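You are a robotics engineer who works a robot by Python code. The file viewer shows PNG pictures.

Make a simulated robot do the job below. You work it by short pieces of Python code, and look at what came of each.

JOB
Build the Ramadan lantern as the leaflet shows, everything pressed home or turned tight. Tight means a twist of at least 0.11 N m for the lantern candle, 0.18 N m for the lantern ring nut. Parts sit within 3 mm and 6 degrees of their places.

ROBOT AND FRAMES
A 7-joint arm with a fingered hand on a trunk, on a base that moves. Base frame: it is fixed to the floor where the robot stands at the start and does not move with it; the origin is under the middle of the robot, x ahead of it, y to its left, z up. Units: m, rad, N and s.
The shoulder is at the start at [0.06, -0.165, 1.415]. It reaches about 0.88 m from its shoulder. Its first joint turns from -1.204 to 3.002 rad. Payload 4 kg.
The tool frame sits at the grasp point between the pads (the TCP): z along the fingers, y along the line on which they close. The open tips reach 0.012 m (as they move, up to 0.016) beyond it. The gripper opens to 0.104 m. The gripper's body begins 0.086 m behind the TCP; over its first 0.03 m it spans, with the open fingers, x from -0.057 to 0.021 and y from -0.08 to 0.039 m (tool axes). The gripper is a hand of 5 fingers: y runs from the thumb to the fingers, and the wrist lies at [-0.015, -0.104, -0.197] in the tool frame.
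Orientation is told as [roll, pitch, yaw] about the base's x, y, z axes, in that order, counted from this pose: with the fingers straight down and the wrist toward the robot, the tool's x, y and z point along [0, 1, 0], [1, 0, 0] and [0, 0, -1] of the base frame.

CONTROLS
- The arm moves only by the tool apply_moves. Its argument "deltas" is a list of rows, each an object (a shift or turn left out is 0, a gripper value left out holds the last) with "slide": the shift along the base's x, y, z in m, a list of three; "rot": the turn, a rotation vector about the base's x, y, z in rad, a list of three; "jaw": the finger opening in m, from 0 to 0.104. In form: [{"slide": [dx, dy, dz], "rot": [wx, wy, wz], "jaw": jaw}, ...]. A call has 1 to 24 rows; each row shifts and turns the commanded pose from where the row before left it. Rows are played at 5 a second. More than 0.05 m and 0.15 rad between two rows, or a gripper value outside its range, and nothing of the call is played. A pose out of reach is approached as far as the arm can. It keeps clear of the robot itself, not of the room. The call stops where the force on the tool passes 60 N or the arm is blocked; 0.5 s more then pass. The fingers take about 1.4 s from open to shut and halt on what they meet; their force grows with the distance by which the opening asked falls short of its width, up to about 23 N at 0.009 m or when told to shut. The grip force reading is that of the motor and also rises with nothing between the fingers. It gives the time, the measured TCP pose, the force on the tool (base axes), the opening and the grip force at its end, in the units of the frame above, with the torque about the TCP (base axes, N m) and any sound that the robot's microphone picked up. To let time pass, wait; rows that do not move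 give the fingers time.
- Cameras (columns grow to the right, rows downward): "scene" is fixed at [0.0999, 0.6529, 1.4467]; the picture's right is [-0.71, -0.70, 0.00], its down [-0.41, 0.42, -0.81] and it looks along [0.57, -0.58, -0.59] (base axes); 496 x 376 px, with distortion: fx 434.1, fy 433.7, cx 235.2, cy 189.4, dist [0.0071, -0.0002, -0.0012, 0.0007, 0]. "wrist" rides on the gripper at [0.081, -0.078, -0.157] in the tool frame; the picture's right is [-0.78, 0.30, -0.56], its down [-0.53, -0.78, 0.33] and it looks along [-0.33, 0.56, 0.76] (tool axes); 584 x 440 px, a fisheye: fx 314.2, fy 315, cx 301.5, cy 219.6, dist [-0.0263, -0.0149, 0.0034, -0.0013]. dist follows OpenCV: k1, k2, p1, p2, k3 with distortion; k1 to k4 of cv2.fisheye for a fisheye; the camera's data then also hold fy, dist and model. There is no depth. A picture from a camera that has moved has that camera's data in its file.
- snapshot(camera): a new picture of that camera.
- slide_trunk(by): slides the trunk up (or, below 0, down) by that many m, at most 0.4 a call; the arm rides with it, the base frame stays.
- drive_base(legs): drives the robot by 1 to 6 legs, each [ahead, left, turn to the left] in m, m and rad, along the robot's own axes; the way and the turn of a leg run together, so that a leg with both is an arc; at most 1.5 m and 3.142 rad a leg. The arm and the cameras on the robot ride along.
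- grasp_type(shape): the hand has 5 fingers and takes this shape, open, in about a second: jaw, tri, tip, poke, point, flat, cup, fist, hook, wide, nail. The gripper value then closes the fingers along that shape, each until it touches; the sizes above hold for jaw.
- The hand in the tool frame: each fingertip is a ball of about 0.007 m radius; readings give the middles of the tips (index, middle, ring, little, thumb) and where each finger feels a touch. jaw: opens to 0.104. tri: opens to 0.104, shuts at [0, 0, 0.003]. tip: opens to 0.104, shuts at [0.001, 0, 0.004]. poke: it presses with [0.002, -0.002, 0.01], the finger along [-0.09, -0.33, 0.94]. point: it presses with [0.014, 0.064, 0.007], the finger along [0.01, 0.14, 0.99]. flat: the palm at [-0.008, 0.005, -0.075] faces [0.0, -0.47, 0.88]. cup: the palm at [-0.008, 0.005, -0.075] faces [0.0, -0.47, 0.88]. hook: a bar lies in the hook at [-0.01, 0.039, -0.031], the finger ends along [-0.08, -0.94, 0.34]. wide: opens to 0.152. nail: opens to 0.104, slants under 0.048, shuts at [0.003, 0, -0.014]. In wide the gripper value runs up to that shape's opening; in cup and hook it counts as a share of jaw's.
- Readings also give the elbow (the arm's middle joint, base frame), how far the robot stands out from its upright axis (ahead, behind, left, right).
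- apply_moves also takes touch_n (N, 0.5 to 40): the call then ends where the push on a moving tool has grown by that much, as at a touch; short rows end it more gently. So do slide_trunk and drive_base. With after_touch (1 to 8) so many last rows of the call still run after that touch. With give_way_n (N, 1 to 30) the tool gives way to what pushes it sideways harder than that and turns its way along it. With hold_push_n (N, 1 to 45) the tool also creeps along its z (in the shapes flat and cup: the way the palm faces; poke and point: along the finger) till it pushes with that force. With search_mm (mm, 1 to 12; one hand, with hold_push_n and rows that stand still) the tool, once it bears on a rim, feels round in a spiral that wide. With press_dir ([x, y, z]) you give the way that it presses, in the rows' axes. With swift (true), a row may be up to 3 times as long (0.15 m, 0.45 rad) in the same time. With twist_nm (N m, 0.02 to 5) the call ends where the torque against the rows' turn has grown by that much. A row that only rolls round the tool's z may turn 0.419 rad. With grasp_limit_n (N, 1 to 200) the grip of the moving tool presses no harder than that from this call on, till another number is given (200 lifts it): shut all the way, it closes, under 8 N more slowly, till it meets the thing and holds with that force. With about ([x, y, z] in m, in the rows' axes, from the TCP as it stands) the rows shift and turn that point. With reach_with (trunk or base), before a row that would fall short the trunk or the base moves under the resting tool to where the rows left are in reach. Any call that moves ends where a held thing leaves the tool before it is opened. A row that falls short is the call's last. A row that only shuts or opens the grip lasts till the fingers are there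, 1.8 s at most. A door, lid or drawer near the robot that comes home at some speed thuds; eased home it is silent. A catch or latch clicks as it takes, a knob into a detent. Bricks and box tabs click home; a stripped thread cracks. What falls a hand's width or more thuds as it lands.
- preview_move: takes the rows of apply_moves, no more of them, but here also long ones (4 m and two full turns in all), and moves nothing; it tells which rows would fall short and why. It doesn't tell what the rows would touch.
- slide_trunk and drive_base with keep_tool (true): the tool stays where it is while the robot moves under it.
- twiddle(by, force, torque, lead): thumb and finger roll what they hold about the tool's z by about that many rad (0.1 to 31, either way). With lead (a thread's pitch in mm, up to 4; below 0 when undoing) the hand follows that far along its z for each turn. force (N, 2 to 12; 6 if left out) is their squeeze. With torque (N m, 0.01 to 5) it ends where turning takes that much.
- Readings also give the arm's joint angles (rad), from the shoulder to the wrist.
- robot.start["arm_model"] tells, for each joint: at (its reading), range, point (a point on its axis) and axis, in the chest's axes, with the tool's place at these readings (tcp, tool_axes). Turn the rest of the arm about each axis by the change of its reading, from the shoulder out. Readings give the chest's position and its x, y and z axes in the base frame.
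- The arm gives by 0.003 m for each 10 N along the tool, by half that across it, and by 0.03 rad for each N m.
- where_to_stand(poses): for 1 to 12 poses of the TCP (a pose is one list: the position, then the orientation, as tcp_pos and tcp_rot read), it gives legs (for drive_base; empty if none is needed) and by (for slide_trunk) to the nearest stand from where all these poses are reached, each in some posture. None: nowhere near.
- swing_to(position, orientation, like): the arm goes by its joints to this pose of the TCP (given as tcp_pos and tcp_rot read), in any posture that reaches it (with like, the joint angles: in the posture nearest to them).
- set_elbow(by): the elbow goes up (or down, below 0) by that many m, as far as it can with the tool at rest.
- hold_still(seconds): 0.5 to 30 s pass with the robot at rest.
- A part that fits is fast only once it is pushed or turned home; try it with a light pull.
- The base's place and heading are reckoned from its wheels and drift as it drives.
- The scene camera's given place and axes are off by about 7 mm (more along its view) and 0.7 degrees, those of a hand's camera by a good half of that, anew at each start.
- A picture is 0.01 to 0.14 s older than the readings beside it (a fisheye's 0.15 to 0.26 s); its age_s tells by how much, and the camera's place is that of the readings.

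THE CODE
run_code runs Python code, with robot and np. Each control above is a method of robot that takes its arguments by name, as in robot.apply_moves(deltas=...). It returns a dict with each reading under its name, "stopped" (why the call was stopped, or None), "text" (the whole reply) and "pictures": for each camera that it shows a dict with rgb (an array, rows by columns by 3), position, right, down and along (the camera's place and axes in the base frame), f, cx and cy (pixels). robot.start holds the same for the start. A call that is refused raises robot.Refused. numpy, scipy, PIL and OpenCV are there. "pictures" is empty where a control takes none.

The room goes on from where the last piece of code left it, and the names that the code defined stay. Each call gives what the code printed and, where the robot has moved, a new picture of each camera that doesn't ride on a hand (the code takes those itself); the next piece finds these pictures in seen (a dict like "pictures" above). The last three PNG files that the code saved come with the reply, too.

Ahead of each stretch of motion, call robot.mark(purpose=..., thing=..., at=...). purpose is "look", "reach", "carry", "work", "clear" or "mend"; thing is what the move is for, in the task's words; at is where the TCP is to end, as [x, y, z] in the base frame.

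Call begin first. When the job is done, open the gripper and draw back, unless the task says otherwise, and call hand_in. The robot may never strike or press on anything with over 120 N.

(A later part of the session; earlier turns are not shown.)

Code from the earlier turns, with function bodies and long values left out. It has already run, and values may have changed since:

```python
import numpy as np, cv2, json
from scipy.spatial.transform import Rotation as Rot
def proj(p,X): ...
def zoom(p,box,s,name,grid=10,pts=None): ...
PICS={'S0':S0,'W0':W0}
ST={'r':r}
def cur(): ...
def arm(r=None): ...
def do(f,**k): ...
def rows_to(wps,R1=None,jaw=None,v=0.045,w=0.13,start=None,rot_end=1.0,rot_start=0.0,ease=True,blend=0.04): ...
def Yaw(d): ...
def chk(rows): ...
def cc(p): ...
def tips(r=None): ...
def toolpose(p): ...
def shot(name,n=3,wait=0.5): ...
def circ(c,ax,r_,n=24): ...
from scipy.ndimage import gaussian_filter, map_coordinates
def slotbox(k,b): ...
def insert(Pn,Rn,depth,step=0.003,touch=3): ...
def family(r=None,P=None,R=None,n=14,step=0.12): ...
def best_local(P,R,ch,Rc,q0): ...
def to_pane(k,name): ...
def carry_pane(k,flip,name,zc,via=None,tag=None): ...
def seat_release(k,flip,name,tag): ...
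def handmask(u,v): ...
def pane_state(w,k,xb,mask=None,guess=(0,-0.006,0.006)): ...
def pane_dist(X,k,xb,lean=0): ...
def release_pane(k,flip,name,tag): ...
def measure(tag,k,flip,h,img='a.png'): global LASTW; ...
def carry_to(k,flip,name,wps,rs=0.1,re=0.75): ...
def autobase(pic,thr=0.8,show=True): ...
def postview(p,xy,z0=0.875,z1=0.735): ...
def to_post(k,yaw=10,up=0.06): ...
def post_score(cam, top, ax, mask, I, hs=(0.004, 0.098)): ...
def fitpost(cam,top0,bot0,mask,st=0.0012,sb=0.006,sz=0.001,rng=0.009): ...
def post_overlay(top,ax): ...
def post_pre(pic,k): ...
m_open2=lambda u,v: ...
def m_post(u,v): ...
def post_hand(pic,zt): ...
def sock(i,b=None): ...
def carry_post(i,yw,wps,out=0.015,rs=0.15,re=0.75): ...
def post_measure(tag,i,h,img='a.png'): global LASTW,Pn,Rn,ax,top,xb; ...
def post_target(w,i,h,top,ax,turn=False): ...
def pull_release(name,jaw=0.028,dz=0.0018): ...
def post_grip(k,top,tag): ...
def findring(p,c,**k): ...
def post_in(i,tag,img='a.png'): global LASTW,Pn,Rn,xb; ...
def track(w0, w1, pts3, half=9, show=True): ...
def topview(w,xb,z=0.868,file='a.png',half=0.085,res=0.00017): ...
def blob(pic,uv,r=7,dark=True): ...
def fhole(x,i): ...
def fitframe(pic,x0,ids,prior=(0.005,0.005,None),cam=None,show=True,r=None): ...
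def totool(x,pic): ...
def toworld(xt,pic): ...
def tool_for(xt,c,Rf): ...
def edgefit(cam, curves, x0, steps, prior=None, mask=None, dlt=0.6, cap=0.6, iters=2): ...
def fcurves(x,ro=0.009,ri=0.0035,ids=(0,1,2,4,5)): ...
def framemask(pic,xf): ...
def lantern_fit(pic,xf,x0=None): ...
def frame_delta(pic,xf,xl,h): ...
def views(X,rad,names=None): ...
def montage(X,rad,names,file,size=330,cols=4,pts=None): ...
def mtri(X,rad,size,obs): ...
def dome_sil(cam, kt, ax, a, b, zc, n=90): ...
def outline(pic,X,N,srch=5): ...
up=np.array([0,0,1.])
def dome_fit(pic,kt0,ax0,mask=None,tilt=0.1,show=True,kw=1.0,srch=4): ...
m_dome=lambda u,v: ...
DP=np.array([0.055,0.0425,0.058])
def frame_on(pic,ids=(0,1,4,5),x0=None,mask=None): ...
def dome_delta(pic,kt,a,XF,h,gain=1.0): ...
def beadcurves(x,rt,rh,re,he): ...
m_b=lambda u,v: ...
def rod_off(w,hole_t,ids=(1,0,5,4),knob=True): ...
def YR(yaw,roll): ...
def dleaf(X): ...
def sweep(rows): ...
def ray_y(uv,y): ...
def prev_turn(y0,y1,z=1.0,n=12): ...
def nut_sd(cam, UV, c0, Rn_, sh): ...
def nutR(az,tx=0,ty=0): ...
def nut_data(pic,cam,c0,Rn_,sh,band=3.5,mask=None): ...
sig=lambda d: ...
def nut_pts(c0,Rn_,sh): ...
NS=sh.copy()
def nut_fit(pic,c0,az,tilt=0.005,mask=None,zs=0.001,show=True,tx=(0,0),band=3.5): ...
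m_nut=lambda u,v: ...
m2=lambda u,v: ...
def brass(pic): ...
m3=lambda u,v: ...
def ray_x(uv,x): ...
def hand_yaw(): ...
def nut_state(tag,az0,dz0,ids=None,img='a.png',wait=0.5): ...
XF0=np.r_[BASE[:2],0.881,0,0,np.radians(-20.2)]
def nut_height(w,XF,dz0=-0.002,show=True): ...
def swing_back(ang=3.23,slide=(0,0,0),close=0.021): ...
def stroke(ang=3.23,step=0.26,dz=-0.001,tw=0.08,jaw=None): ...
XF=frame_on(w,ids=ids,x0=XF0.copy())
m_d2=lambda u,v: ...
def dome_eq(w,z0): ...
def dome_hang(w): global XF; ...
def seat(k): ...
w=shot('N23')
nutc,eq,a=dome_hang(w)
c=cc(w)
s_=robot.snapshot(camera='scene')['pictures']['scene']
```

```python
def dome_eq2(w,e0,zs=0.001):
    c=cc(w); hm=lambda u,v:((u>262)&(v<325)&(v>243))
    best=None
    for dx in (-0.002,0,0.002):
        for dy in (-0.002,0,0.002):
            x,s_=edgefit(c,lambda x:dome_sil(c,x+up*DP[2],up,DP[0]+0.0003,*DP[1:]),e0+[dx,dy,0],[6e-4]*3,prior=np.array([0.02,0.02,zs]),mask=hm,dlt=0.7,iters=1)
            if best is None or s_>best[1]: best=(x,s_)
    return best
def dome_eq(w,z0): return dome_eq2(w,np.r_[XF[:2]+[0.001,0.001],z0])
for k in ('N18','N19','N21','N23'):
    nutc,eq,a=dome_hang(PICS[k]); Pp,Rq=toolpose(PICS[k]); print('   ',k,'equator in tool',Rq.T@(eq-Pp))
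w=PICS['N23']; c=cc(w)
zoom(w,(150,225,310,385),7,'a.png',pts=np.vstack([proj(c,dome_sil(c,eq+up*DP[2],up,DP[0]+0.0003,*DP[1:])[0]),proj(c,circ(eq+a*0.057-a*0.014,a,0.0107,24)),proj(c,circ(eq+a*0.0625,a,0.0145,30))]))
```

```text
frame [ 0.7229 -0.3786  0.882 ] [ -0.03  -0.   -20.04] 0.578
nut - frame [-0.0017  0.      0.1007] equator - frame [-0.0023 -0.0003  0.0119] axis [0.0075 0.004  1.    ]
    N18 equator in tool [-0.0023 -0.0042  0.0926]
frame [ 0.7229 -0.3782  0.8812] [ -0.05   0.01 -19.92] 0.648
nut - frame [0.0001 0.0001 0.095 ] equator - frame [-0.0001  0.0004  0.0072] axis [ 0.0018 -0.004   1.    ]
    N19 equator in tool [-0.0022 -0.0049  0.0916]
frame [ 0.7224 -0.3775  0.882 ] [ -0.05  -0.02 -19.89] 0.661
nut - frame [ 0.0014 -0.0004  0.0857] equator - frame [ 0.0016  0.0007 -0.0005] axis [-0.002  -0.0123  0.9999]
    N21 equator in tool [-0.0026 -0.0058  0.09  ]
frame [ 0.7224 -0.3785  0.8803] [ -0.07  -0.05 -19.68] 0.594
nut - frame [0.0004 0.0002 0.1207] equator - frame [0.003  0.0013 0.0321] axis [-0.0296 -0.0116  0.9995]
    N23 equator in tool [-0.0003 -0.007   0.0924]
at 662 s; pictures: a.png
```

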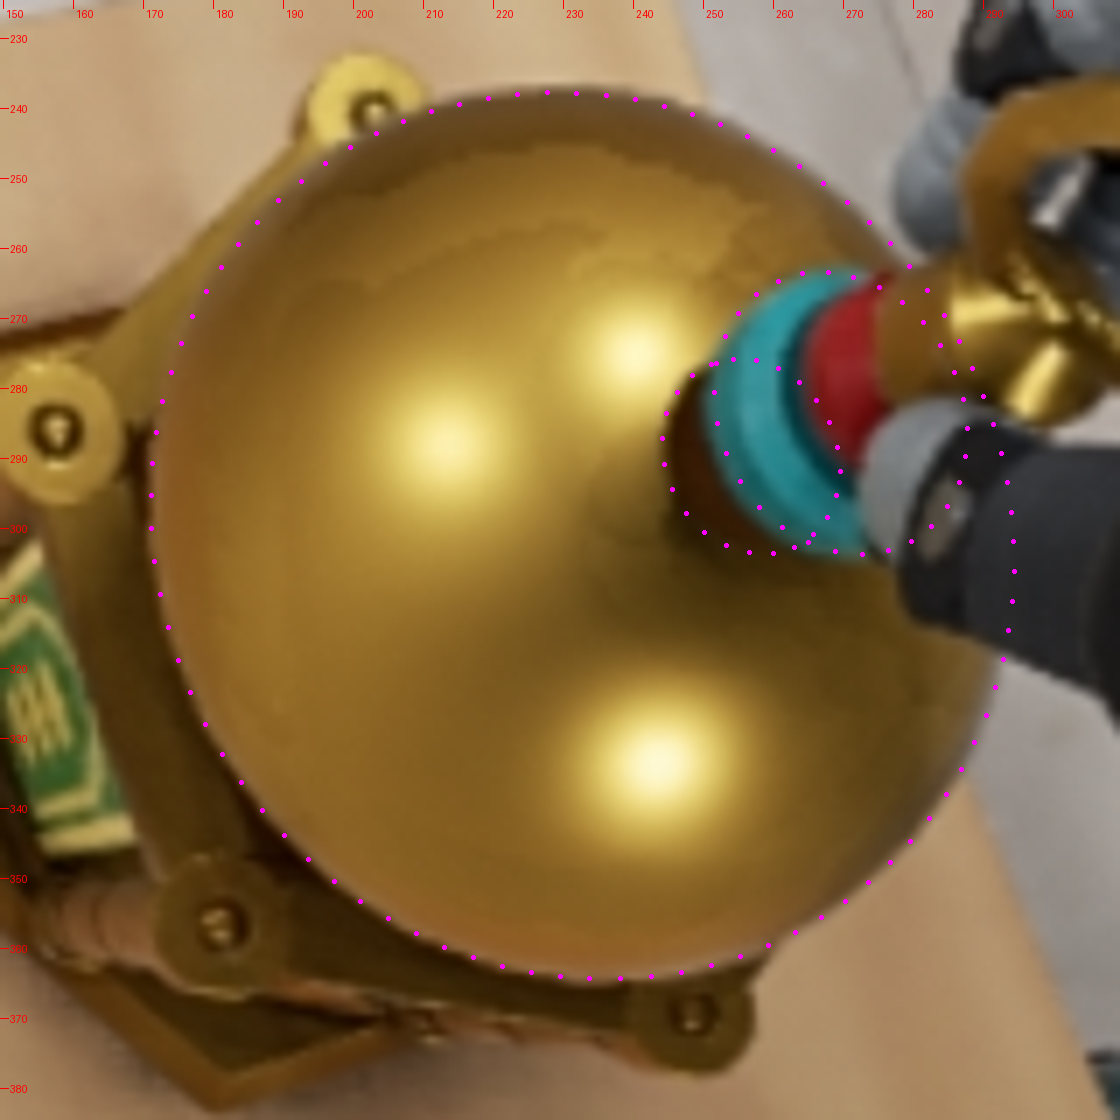

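```python
rv=np.cross(a,up); d=np.r_[(XF[:2]-nutc[:2])*0.5,-0.023]; print(d,np.degrees(rv))
rows=[{'slide':(d*f).tolist(),'rot':(rv*g).tolist()} for f,g in ((0.15,0.4),(0.3,0.4),(0.3,0.2),(0.25,0))]
r=do(robot.apply_moves,deltas=rows,about=(cur()[1]@np.array([0,0,0.004])).tolist())
w=shot('N24'); print(ST['r']['mean force']); nutc,eq,a=dome_hang(w); c=cc(w)
zoom(w,(130,205,330,395),5.5,'a.png',pts=proj(c,dome_sil(c,eq+up*DP[2],up,*DP)[0]))
```

```text
[-0.0002 -0.0001 -0.023 ] [-0.6629  1.6976  0.    ]
t 663.5 pos [0.7211, -0.3775, 0.9816] rot [   0.2   -4.8 -124.3] F [0.2, -0.1, -1.8] T [-0.02, 0.0, 0.0] gap 0.0111 ff 10.4
   > touch: [[0.0064, 0.0079, 0.0027], [-0.0062, 0.0065, 0.0045], -, -, [0.0006, -0.0089, 0.0028]]
[-0.27, -0.14, -1.53]
frame [ 0.7223 -0.3788  0.88  ] [ -0.05  -0.03 -19.9 ] 0.573
nut - frame [0.0005 0.0002 0.097 ] equator - frame [0.0016 0.     0.0097] axis [-0.013   0.0015  0.9999]
at 664 s; pictures: scene, a.png
```

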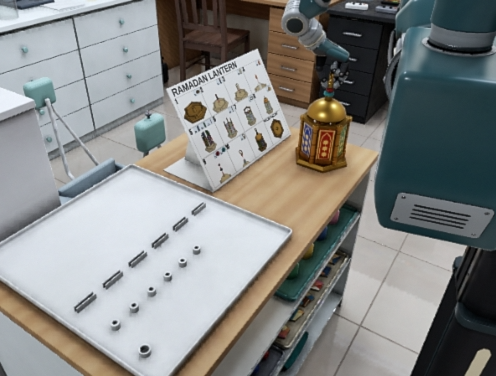

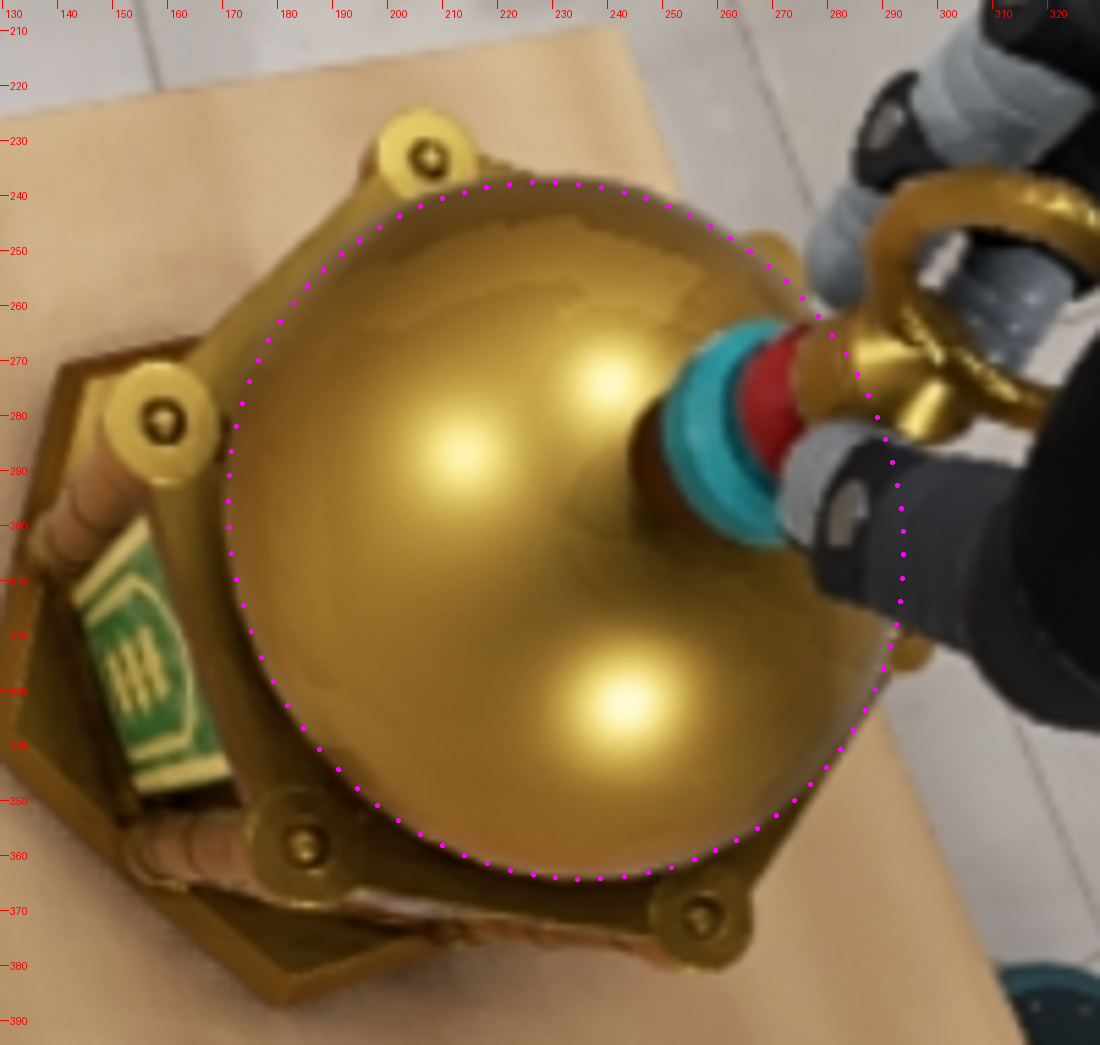

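```python
robot.mark(purpose='work',thing='dome',at=(cur()[0]+[0,0,-0.01]).tolist())
rv=np.cross(a,up)*0.7
rows=[{'slide':[-0.0002,0,-0.001],'rot':rv.tolist()}]+[{'slide':[0,0,-0.002]}]*10
r=do(robot.apply_moves,deltas=rows,touch_n=8,grasp_limit_n=12)
w=shot('N25'); print(ST['r']['mean force']); nutc,eq,a=dome_hang(w); c=cc(w)
zoom(w,(130,205,345,395),5.5,'a.png')
```

```text
t 666.2 pos [0.7229, -0.3764, 0.977] rot [  -0.3   -4.7 -124. ] F [-0.9, 2.5, 2.6] T [0.03, 0.03, 0.01] gap 0.0117 ff 12.6
   > touch: [[0.0051, 0.0081, 0.0024], [-0.006, 0.0074, 0.0043], -, -, [-0.0001, -0.009, 0.0023]]
   > stopped in row 7: the force on the tool changed by as much as was asked; the commanded pose now lies on the row's line, as far along as the tool got
[-0.4, 1.28, 1.96]
frame [ 0.7234 -0.3779  0.8812] [ -0.03  -0.01 -20.  ] 0.583
nut - frame [-0.0013  0.0005  0.0903] equator - frame [ 0.0029 -0.0038  0.0033] axis [-0.0485  0.0492  0.9976]
at 667 s; pictures: scene, a.png
```

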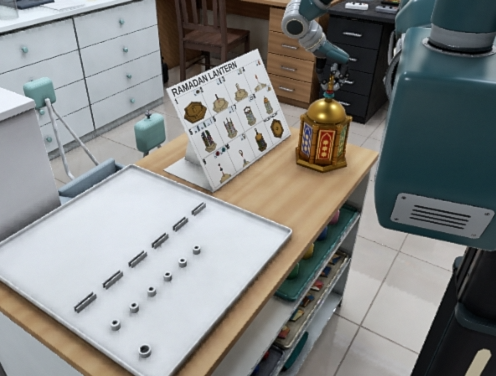

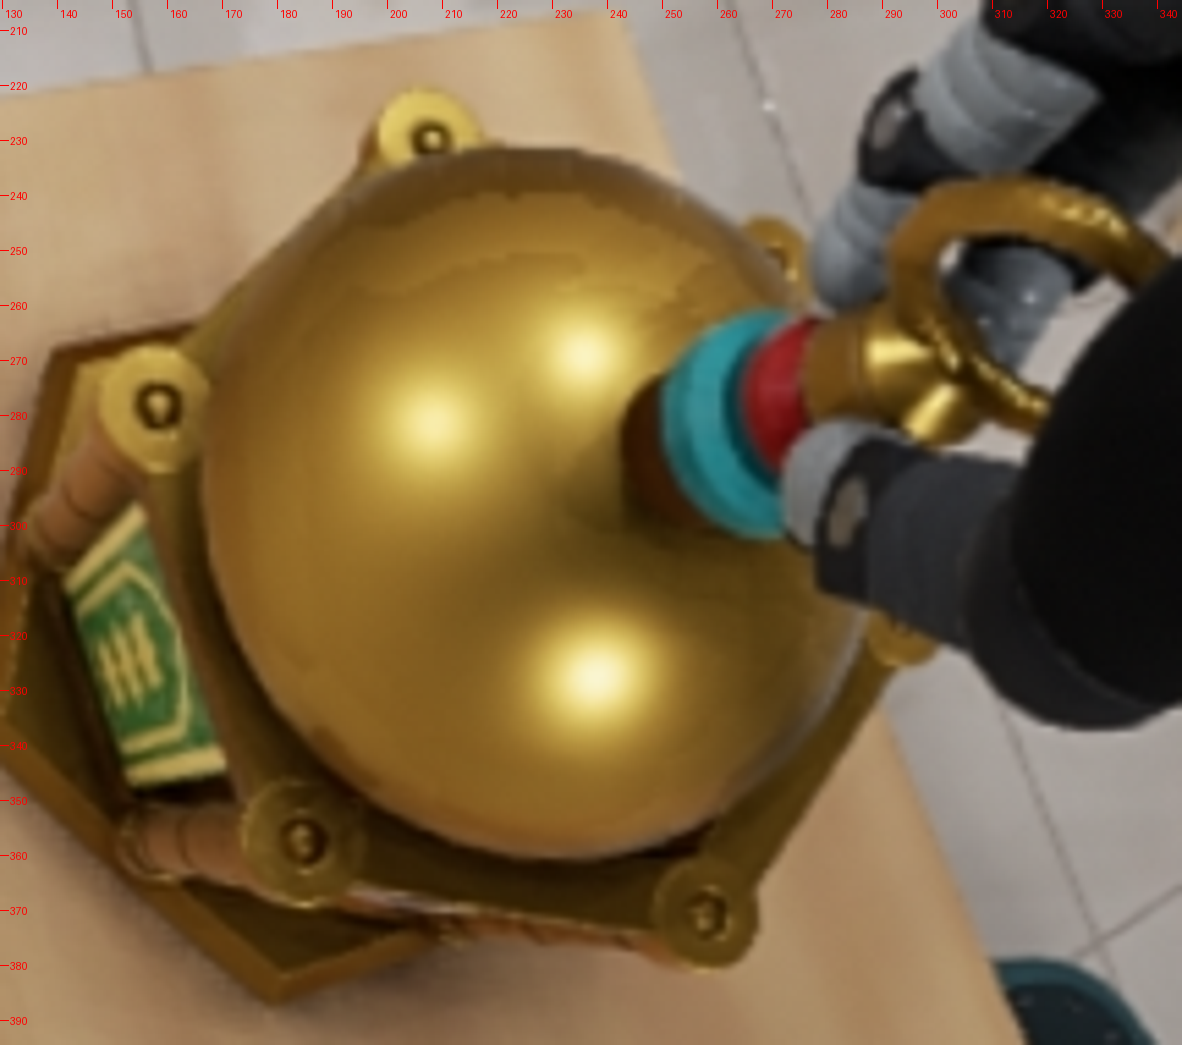

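```python
robot.mark(purpose='mend',thing='dome',at=(cur()[0]+[0,0,0.01]).tolist())
r=do(robot.apply_moves,deltas=[{'slide':[0,0,0.003]},{'slide':[0,0,0.004]},{'slide':[0,0,0.004]}])
w=shot('N26'); print(ST['r']['mean force']); tips(); nutc,eq,a=dome_hang(w); c=cc(w)
def dome_eq(w,z0):
    b=[dome_eq2(w,np.r_[XF[:2]+o_,z0]) for o_ in ([0.001,0.001],[0.004,-0.004])]; return max(b,key=lambda t:t[1])
nutc,eq,a=dome_hang(w)
zoom(w,(130,205,345,395),5.5,'a.png',pts=np.vstack([proj(c,dome_sil(c,eq+up*DP[2],up,*DP)[0]),proj(c,circ(eq+a*0.043,a,0.0107,24)),proj(c,circ(eq+a*0.0625,a,0.0145,30)),proj(c,fcurves(XF,0.0095,0.0035,range(6))[0][::4])]))
```

```text
t 667.8 pos [0.7216, -0.3771, 0.986] rot [  -0.3   -4.7 -124. ] F [-0.2, 0.1, -1.8] T [-0.01, 0.01, 0.02] gap 0.0124 ff 12.2
   > touch: [[0.0046, 0.008, 0.0027], [-0.0044, 0.0061, 0.0028], -, -, [0.0015, -0.0094, 0.0033]]
[-0.47, -0.12, -1.59]
   tips [[0.0081, 0.0118, 0.0035], [-0.0093, 0.0101, 0.004], [-0.0246, -0.0044, -0.0648], [-0.0367, -0.0055, -0.0708], [0.0017, -0.0128, 0.0019]]
frame [ 0.7229 -0.3785  0.8801] [ -0.04  -0.01 -20.21] 0.590
nut - frame [-0.0006  0.0001  0.1016] equator - frame [ 0.0004 -0.0017  0.0134] axis [-0.0122  0.0209  0.9997]
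frame [ 0.7229 -0.3785  0.8801] [ -0.04  -0.01 -20.21] 0.590
nut - frame [-0.0006  0.0001  0.1016] equator - frame [ 0.0004 -0.0017  0.0134] axis [-0.0122  0.0209  0.9997]
at 668 s; pictures: scene, a.png
```

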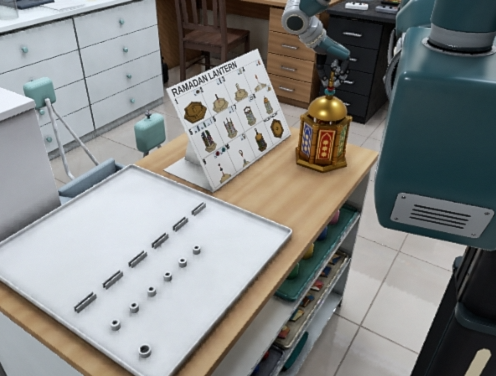

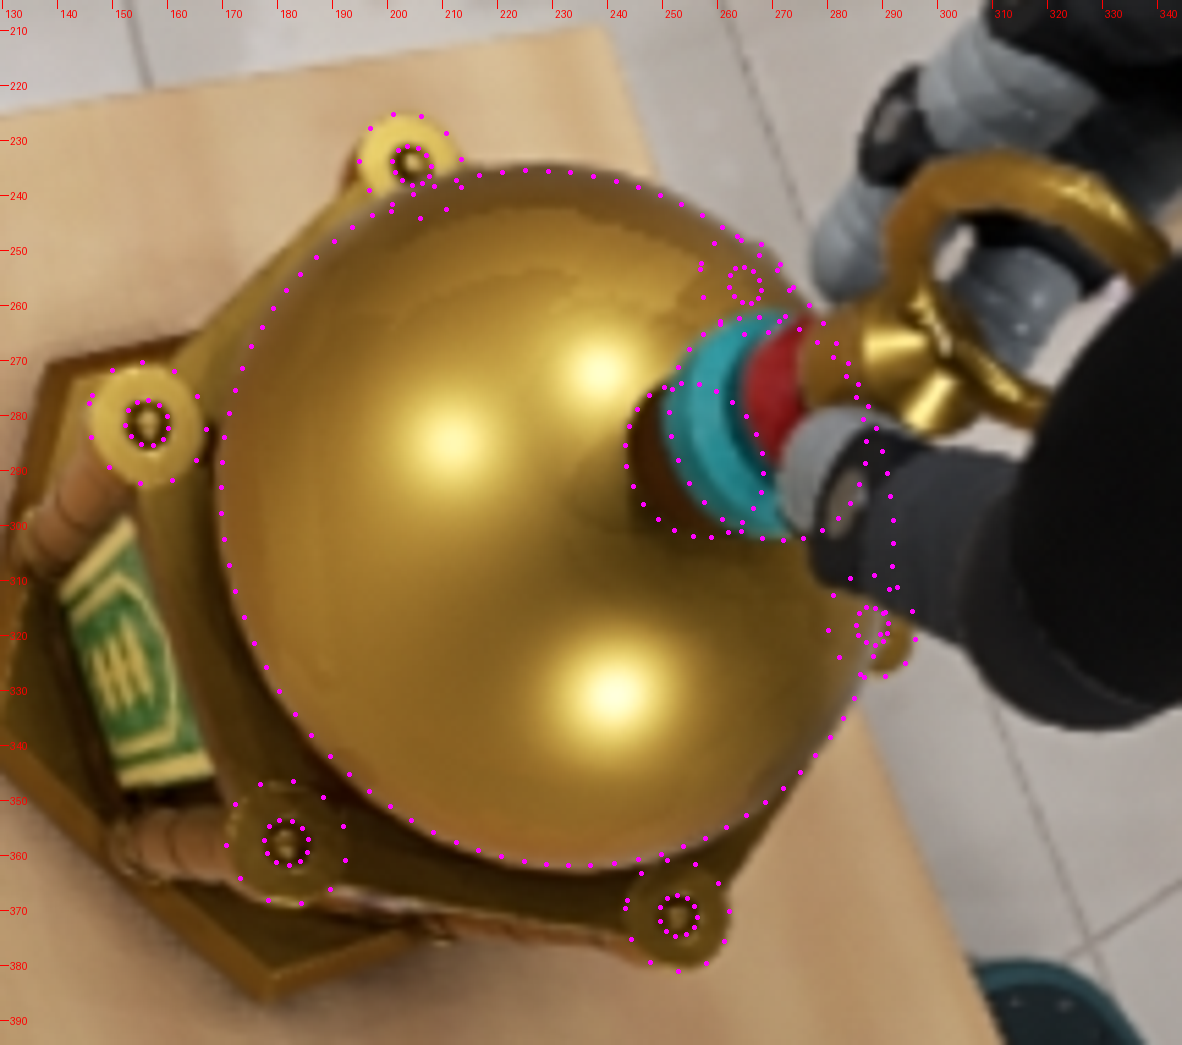

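```python
rv=np.cross(a,up); d=np.array([0.0003,0.0003,-0.003]); print(np.degrees(rv))
r=do(robot.apply_moves,deltas=[{'slide':(d/2).tolist(),'rot':(rv/2).tolist()}]*2,about=(cur()[1]@np.array([0,0,0.004])).tolist(),grasp_limit_n=10)
w=shot('N27'); nutc,eq,a=dome_hang(w); c=cc(w)
zoom(w,(130,205,345,395),5.5,'a.png',pts=np.vstack([proj(c,dome_sil(c,eq+up*DP[2],up,*DP)[0])]))
```

```text
[ 1.1965  0.698  -0.    ]
t 669.3 pos [0.7239, -0.3778, 0.9833] rot [  -1.8   -4.5 -124. ] F [0.2, -0.9, -1.4] T [0.03, -0.01, 0.03] gap 0.0095 ff 10.1
   > touch: [[0.0055, 0.007, 0.0036], [-0.0058, 0.0067, 0.0037], -, -, [0.0014, -0.0079, 0.003]]
frame [ 0.7223 -0.3788  0.8819] [  0.04  -0.01 -19.93] 0.582
nut - frame [ 0.0003 -0.0004  0.0981] equator - frame [0.0006 0.0011 0.0092] axis [-0.0037 -0.0161  0.9999]
at 670 s; pictures: scene, a.png
```

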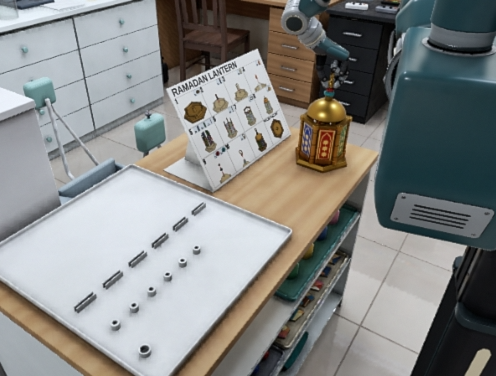

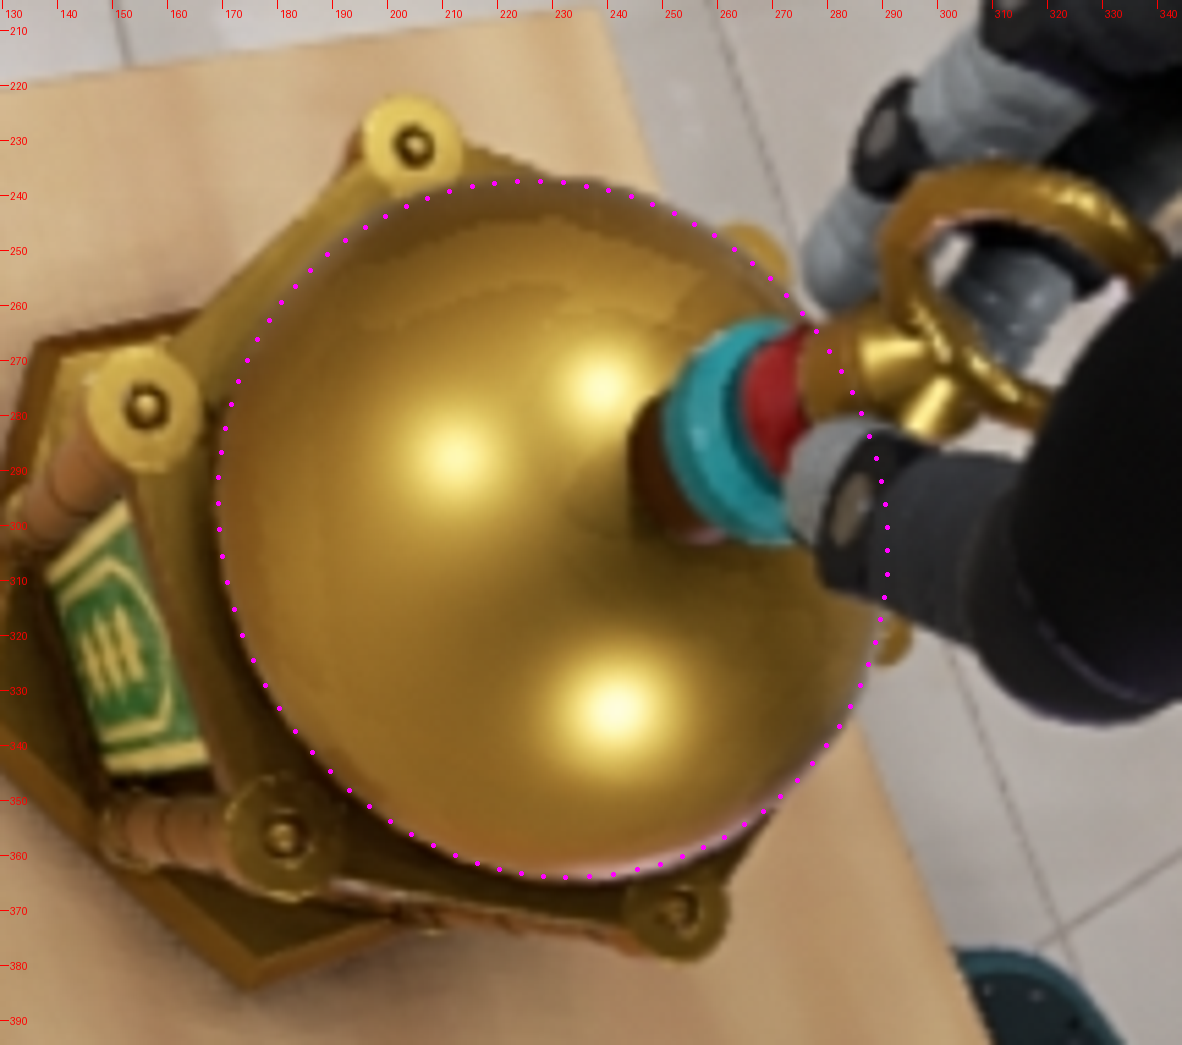

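```python
rows=[{'slide':[-0.0003,-0.0002,-0.001]}]+[{'slide':[0,0,-0.0015]}]*9
r=do(robot.apply_moves,deltas=rows,touch_n=2.5)
w=shot('N28'); print(ST['r']['mean force']); nutc,eq,a=dome_hang(w); c=cc(w)
zoom(w,(130,205,345,395),5.5,'a.png')
```

```text
t 672.3 pos [0.7222, -0.3783, 0.9724] rot [  -1.8   -4.6 -124.1] F [-0.3, 0.5, 1.2] T [0.0, 0.02, 0.03] gap 0.0099 ff 10.5
   > touch: [[0.0059, 0.0082, 0.0046], [-0.0051, 0.0072, 0.0045], -, -, [0.0005, -0.0073, 0.003]]
   > stopped in row 9: the force on the tool changed by as much as was asked; the commanded pose now lies on the row's line, as far along as the tool got
[0.15, 0.35, 0.76]
frame [ 0.7232 -0.3785  0.8821] [ -0.05  -0.01 -20.2 ] 0.627
nut - frame [-0.0002 -0.0011  0.0883] equator - frame [ 0.0002 -0.0001  0.0014] axis [-0.0049 -0.0122  0.9999]
at 673 s; pictures: scene, a.png
```

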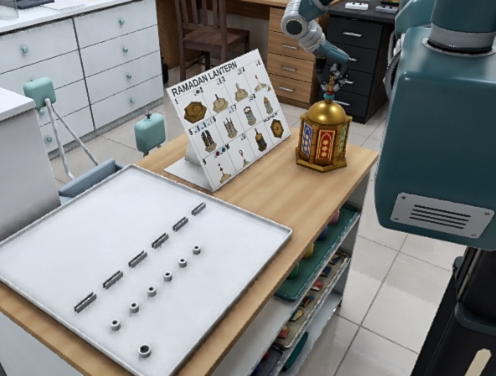

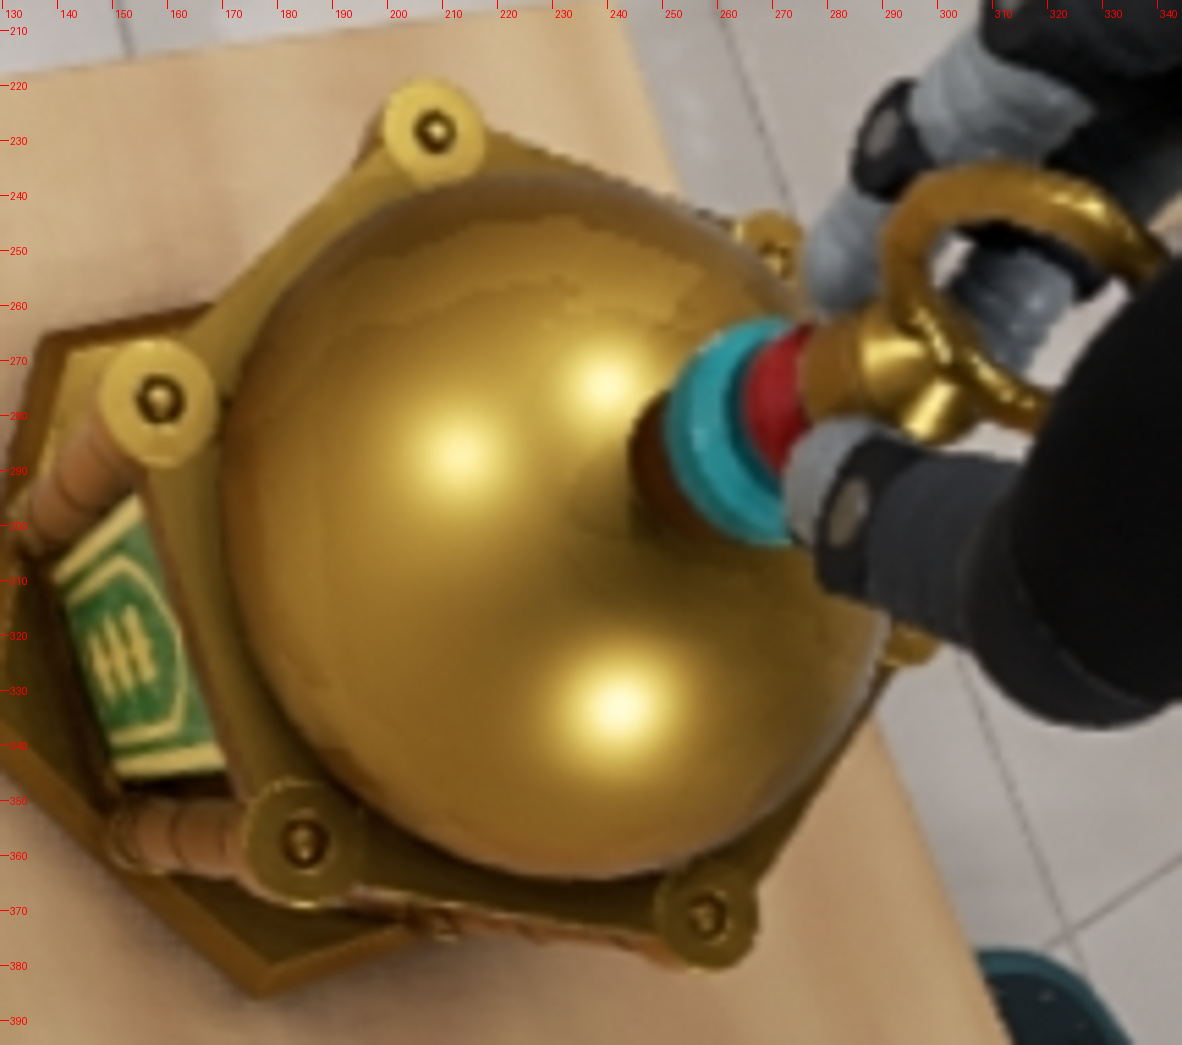

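```python
robot.mark(purpose='work',thing='dome',at=(cur()[0]+[0,0,-0.002]).tolist())
r=do(robot.apply_moves,deltas=[{'slide':[0,0,-0.0015]}]*3+[{},{},{}],grasp_limit_n=12); tips()
```

```text
t 674.1 pos [0.7223, -0.3784, 0.9712] rot [  -1.7   -4.5 -123.8] F [0.5, 1.2, 3.9] T [-0.01, 0.01, 0.0] gap 0.011 ff 12.4
   > mean force: [0.6, 0.34, 4.33]
   > touch: [[0.0053, 0.0071, 0.0031], [-0.0064, 0.0053, 0.0039], -, -, [0.0, -0.0086, 0.0027]]
   tips [[0.0095, 0.0109, 0.0026], [-0.0085, 0.0099, 0.0034], [-0.0246, -0.0044, -0.0648], [-0.0367, -0.0055, -0.0708], [-0.0001, -0.0142, 0.0031]]
at 674 s; pictures: scene
```

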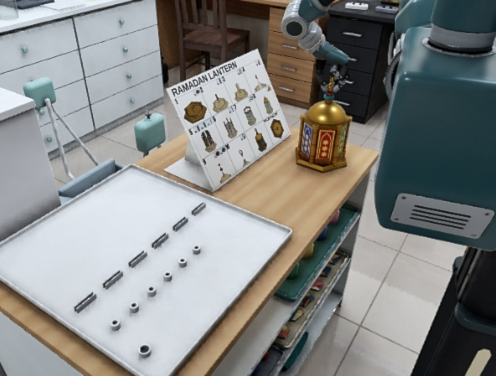

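```python
r=do(robot.apply_moves,deltas=[{'slide':[0,0,-0.002]}]*2+[{},{},{}]); tips()
w=shot('N29',wait=0); zoom(w,(235,225,345,315),9,'a.png')
```

```text
t 675.2 pos [0.7224, -0.3784, 0.9699] rot [  -1.5   -4.7 -123.9] F [0.1, -0.5, 9.9] T [-0.06, 0.04, 0.0] gap 0.0115 ff 11.7
   > mean force: [-0.34, -0.12, 9.82]
   > touch: [[0.0047, 0.0076, 0.0024], [-0.0064, 0.007, 0.0061], -, -, [-0.0003, -0.0089, 0.0028]]
   tips [[0.0095, 0.0109, 0.0026], [-0.0085, 0.0099, 0.0034], [-0.0246, -0.0044, -0.0648], [-0.0367, -0.0055, -0.0708], [-0.0007, -0.0144, 0.0016]]
at 675 s; pictures: scene, a.png
```

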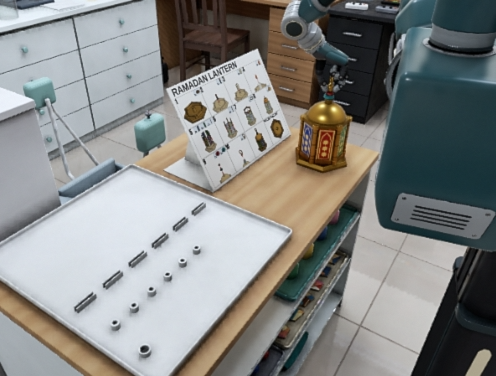

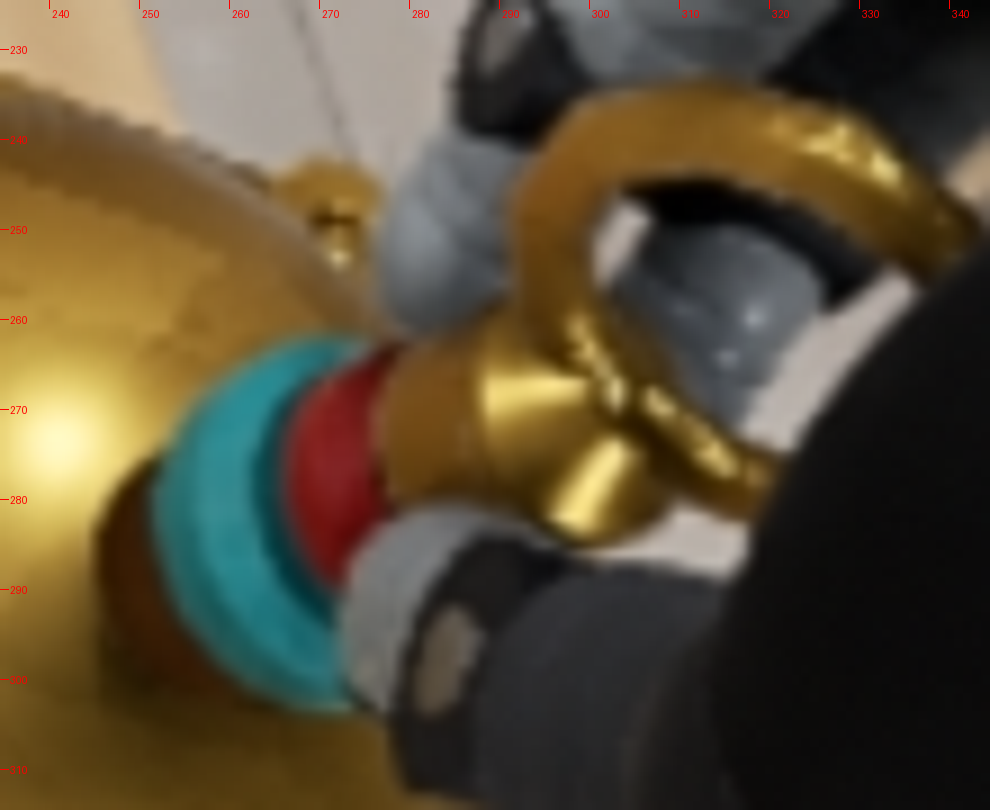

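```python
r=do(robot.apply_moves,deltas=[{'slide':[0,0,-0.002]}]*2+[{},{},{}],grasp_limit_n=15); tips()
w=shot('N30',wait=0); zoom(w,(235,225,345,315),9,'a.png')
```

```text
t 676.3 pos [0.7237, -0.3769, 0.9687] rot [  -1.5   -4.8 -123.9] F [-1.0, 0.6, 17.1] T [-0.01, 0.03, 0.03] gap 0.0117 ff 14.9
   > mean force: [-0.75, 0.39, 17.66]
   > touch: [[0.0049, 0.0067, 0.0035], [-0.0059, 0.0072, 0.0053], -, -, [-0.0003, -0.0087, 0.0023]]
   > heard: snap
   tips [[0.0097, 0.0105, 0.0033], [-0.0092, 0.0092, 0.0016], [-0.0246, -0.0044, -0.0648], [-0.0367, -0.0055, -0.0708], [-0.0007, -0.0144, 0.0016]]
at 676 s; pictures: scene, a.png
```

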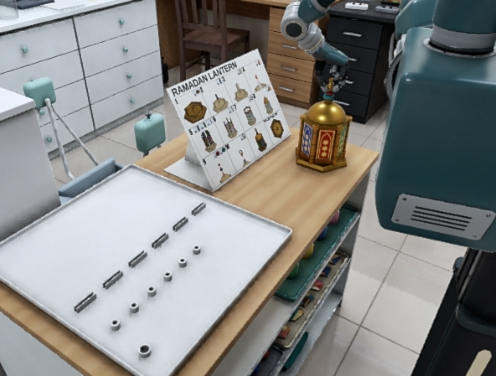

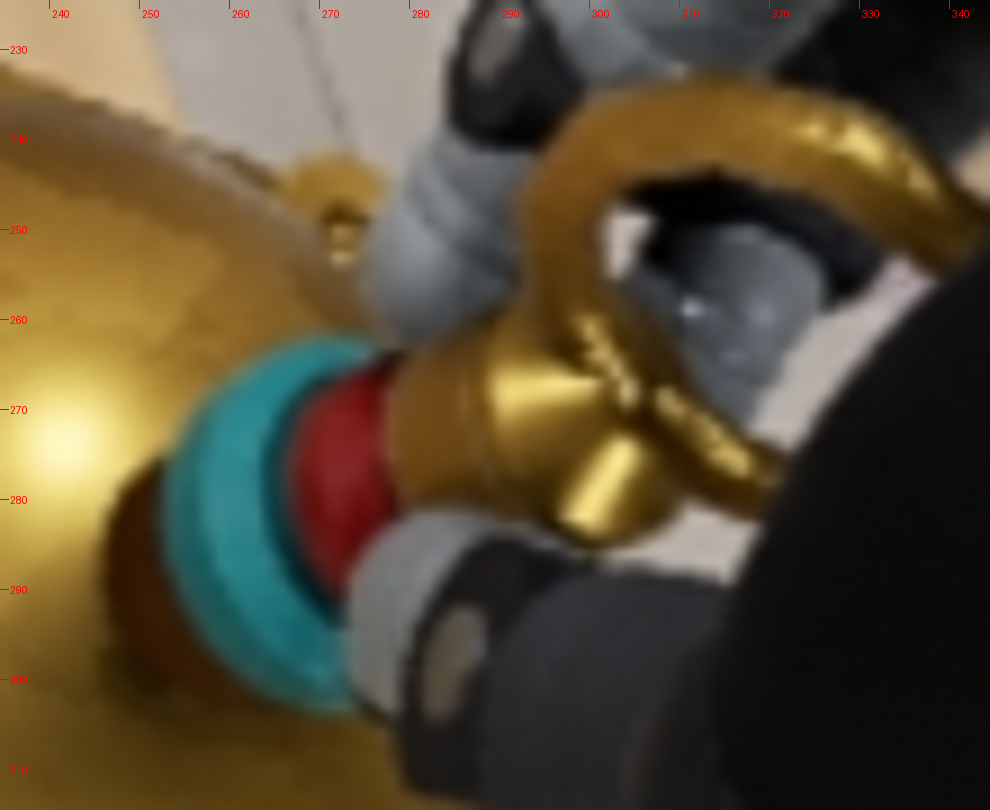

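```python
r=do(robot.apply_moves,deltas=[{'slide':[0,0,0.0022]}]*4+[{},{},{}],grasp_limit_n=10); tips()
w=shot('N31',wait=0); Pp,Rq=toolpose(w)
ids=[i for i in range(6) if (Rq.T@(fhole(XF0,i)-Pp))@[0.8,-0.35,0]>-0.035]
XF=frame_on(w,ids=ids,x0=XF0.copy()); nut_height(w,XF); print('axis at TCP height - TCP',XF[:2]-Pp[:2])
```

```text
t 677.8 pos [0.7224, -0.3771, 0.97] rot [  -1.8   -4.4 -124. ] F [-0.9, 2.2, 0.7] T [0.01, 0.01, 0.01] gap 0.0113 ff 10.2
   > mean force: [-1.13, 2.01, 1.19]
   > touch: [[0.0045, 0.0076, 0.0021], [-0.0063, 0.0064, 0.0021], -, -, [0.0007, -0.0084, 0.0027]]
   tips [[0.0097, 0.0105, 0.0033], [-0.0092, 0.0107, 0.0023], [-0.0246, -0.0044, -0.0648], [-0.0367, -0.0055, -0.0708], [0.0, -0.0131, 0.0028]]
frame [ 0.7234 -0.3784  0.8809] [ -0.     0.02 -20.05] 0.609
nut bottom 0.0818, red rim 0.0702 over the frame; nut - rim 0.0116
axis at TCP height - TCP [-0.     -0.0001]
at 678 s; pictures: scene
```

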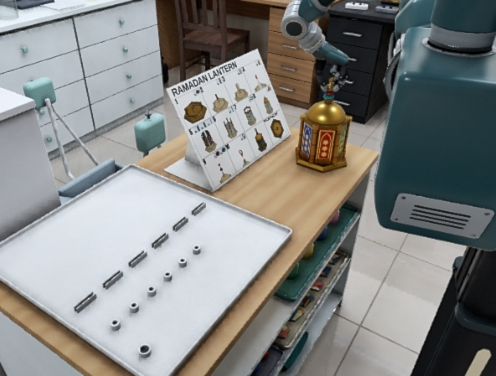

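```python
robot.mark(purpose='clear',thing='dome',at=(cur()[0]+[0,0,0.02]).tolist())
r=do(robot.apply_moves,deltas=[{'slide':[-0.0004,0.0008,0]},{'jaw':0.046},{},{}],grasp_limit_n=200); tips()
w,XF=nut_state('N32',-34,-0.003); nut_height(w,XF)
zoom(w,(230,210,360,340),8,'a.png',grid=10,pts=proj(cc(w),nut_pts(XF[:3]+[0,0,0.087+0.0301-0.003],nutR(np.radians(-34)),NS)))
```

```text
t 679.9 pos [0.7215, -0.3777, 0.9692] rot [  -1.7   -4.5 -124. ] F [0.0, 1.0, -1.4] T [-0.02, 0.01, 0.01] gap 0.0462 ff 0.1
   > mean force: [0.53, -0.03, -0.03]
   tips [[0.0089, 0.0303, 0.0043], [-0.0084, 0.0301, 0.003], [-0.0251, -0.0068, -0.0561], [-0.0361, -0.0085, -0.0622], [-0.0004, -0.0311, 0.0025]]
frame [ 0.7225 -0.3779  0.8813] [ -0.03  -0.02 -20.29] 0.611
hand yaw -124.0 axis in tool [-0.0005  0.0016 -0.0263]
nut bottom 0.0817, red rim 0.0717 over the frame; nut - rim 0.0100
at 680 s; pictures: scene, a.png
```

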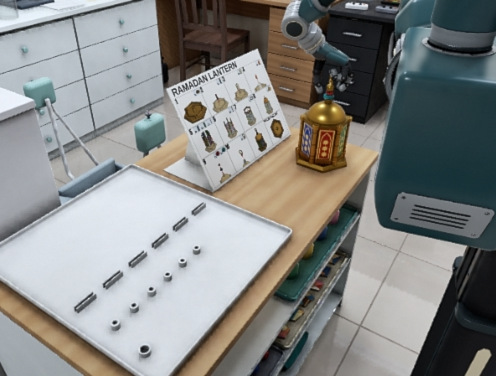

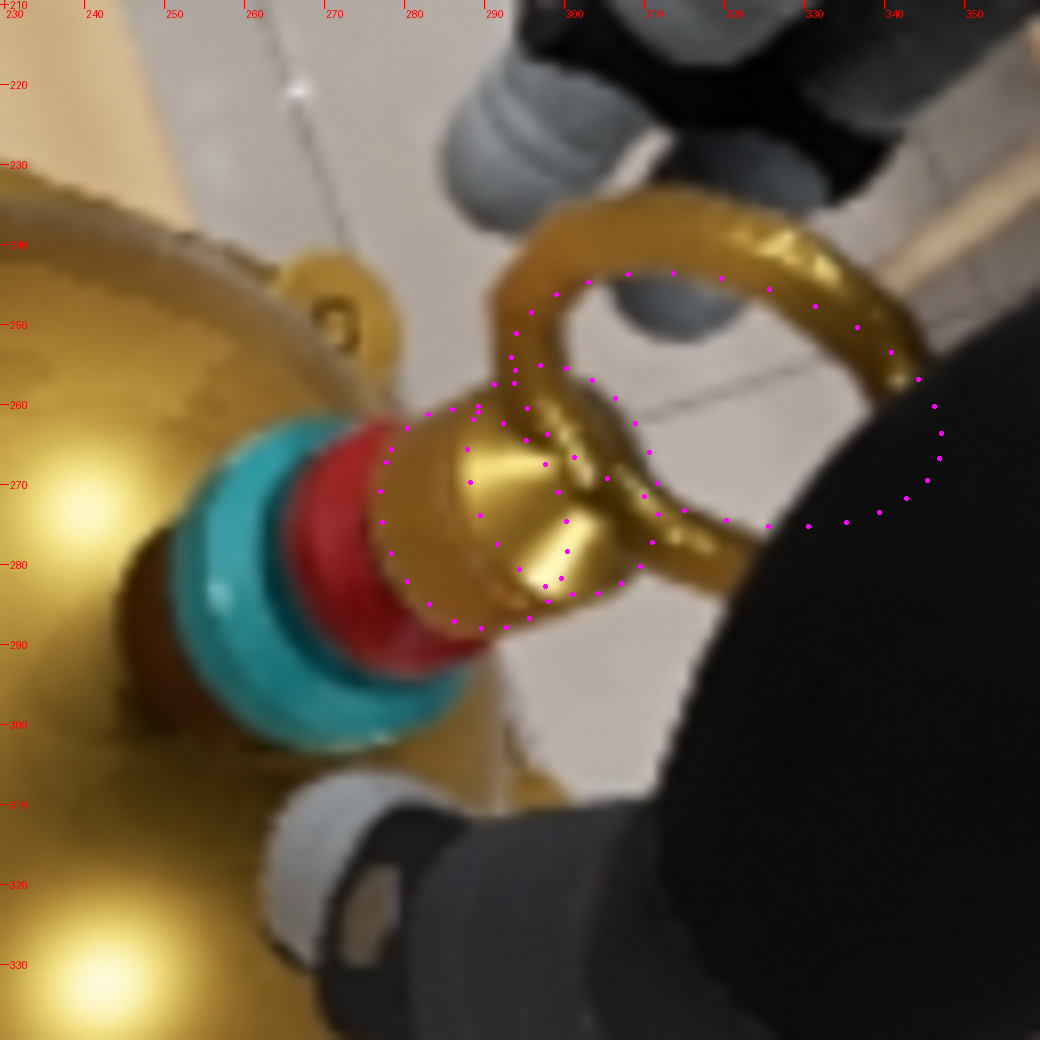

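```python
def ring_az(w,XF,az0,dz=-0.003,rng=30,mask=None):
    c=cc(w); best=[]
    g=c['rgb'].astype(float); y=(g[...,0]+g[...,1])/2; B=np.clip(((y-g[...,2])/(y+10)-0.3)/0.3,0,1)
    t=np.radians(np.arange(-20,201,6))
    for az in az0+np.arange(-rng,rng+0.1,1.0):
        for d_ in (-0.0015,0,0.0015):
            ex=np.array([np.cos(np.radians(az)),np.sin(np.radians(az)),0]); n_=np.cross(ex,up); c0=XF[:3]+[0,0,0.1171+dz+d_]; sc=0
            for dr,dn in ((0,0),(0.0016,0),(-0.0016,0),(0,0.0016),(0,-0.0016)):
                u=proj(c,c0+(0.0154+dr)*(np.outer(np.cos(t),ex)+np.outer(np.sin(t),up))+n_*dn); sc+=map_coordinates(B,[u[:,1],u[:,0]],order=1).mean()/5
            best.append((sc,az,d_))
    m=max(b[0] for b in best); top_=[b for b in best if b[0]>m-0.015]; az=np.mean([b[1] for b in top_]); print('ring az %.1f (%.2f) dz %.4f'%(az,m,dz+np.mean([b[2] for b in top_]))); return az
raz=ring_az(w,XF,-45)
AB=np.array([-0.0043,0,0.0035])
P,R=cur(); Pp,Rq=toolpose(w); y0=raz+48.5+7; print('start yaw',y0)
Rg=Yaw(y0); Pg=np.r_[XF[:2]+(P-Pp)[:2],0.9955+0.001]-Rg@AB
robot.mark(purpose='reach',thing='ring nut',at=Pg.tolist())
rows=rows_to([P+[0,0,0.02],Pg],Rg,0.05,rot_start=0.0,rot_end=1.0,blend=0.005,w=0.148); print(len(rows))
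# keep the ring's centre between the open tips all the way
Pq,Rr=P.copy(),R.copy(); C_=np.r_[XF[:2],0.9951]; chk_=[]
for rw in rows:
    Pq=Pq+rw['slide']; Rr=Rot.from_rotvec(rw['rot']).as_matrix()@Rr; chk_.append((Rr.T@(C_-Pq)*1000).round(0))
print(np.array(chk_).T)
```

```text
ring az -50.4 (0.55) dz -0.0033
start yaw 5.071428571428569
17
[[  0.   0.   0.   0.   0.   0.   0.   0.   0.   0.  -0.  -1.  -1.  -2.  -3.  -4.  -5.]
 [  1.   1.   1.   1.   1.   1.   1.   1.   1.   1.   1.   2.   2.   2.   1.   1.   1.]
 [-25. -23. -21. -19. -17. -15. -13. -11.  -9.  -7.  -5.  -3.  -1.   0.   2.   4.   5.]]
at 680 s; pictures: none, as the robot has not moved
```

```python
P,R=cur(); Rm=Yaw(-124+27); rv=Rot.from_matrix(Rm@R.T).as_rotvec(); d=Pg-P
Pm=np.r_[XF[:2]+(P-Pp)[:2],0.9965]-Rm@AB
rows=[{'slide':((Pm-P)*f).tolist(),'rot':(rv*g).tolist()} for f,g in ((0.2,0.1),(0.3,0.3),(0.3,0.3),(0.2,0.3))]; rows[0]['jaw']=0.05
rem=np.radians(y0-(-97)); st=np.array([0.3,0.38,0.38,0.38,0.22,0.12]); st*=rem/st.sum()
Rr=Rm.copy()
for a_ in st:
    R2=Rot.from_rotvec([0,0,a_]).as_matrix()@Rr; rows.append({'rot':[0,0,a_],'slide':(Rr@AB-R2@AB).tolist()}); Rr=R2
ok,t=chk(rows); assert ok,t
r=do(robot.apply_moves,deltas=rows); arm()
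w,XF=nut_state('N33',raz,-0.003); nut_height(w,XF); raz=ring_az(w,XF,raz); tips()
```

```text
t 683.7 pos [0.7239, -0.3716, 0.9998] rot [0.3 0.3 5.1] F [-0.4, 0.3, -0.4] T [-0.02, -0.01, -0.02] gap 0.0491 ff 0.0
   q [0.049, 2.37, -1.255, 1.806, 0.846, 0.38, 1.33] elb [0.4435, -0.278, 1.443] chest [0.2289, 0.0745, 1.2129]
frame [ 0.7236 -0.3785  0.8812] [  0.01  -0.01 -20.24] 0.625
hand yaw 5.1 axis in tool [-0.0055 -0.0009  0.0047]
nut bottom 0.0810, red rim 0.0703 over the frame; nut - rim 0.0107
ring az -49.9 (0.93) dz -0.0045
   tips [[0.009, 0.0318, 0.0038], [-0.0077, 0.0323, 0.0027], [-0.0251, -0.0068, -0.0561], [-0.0361, -0.0085, -0.0622], [0.0001, -0.0332, 0.0035]]
at 684 s; pictures: scene, a.png
```

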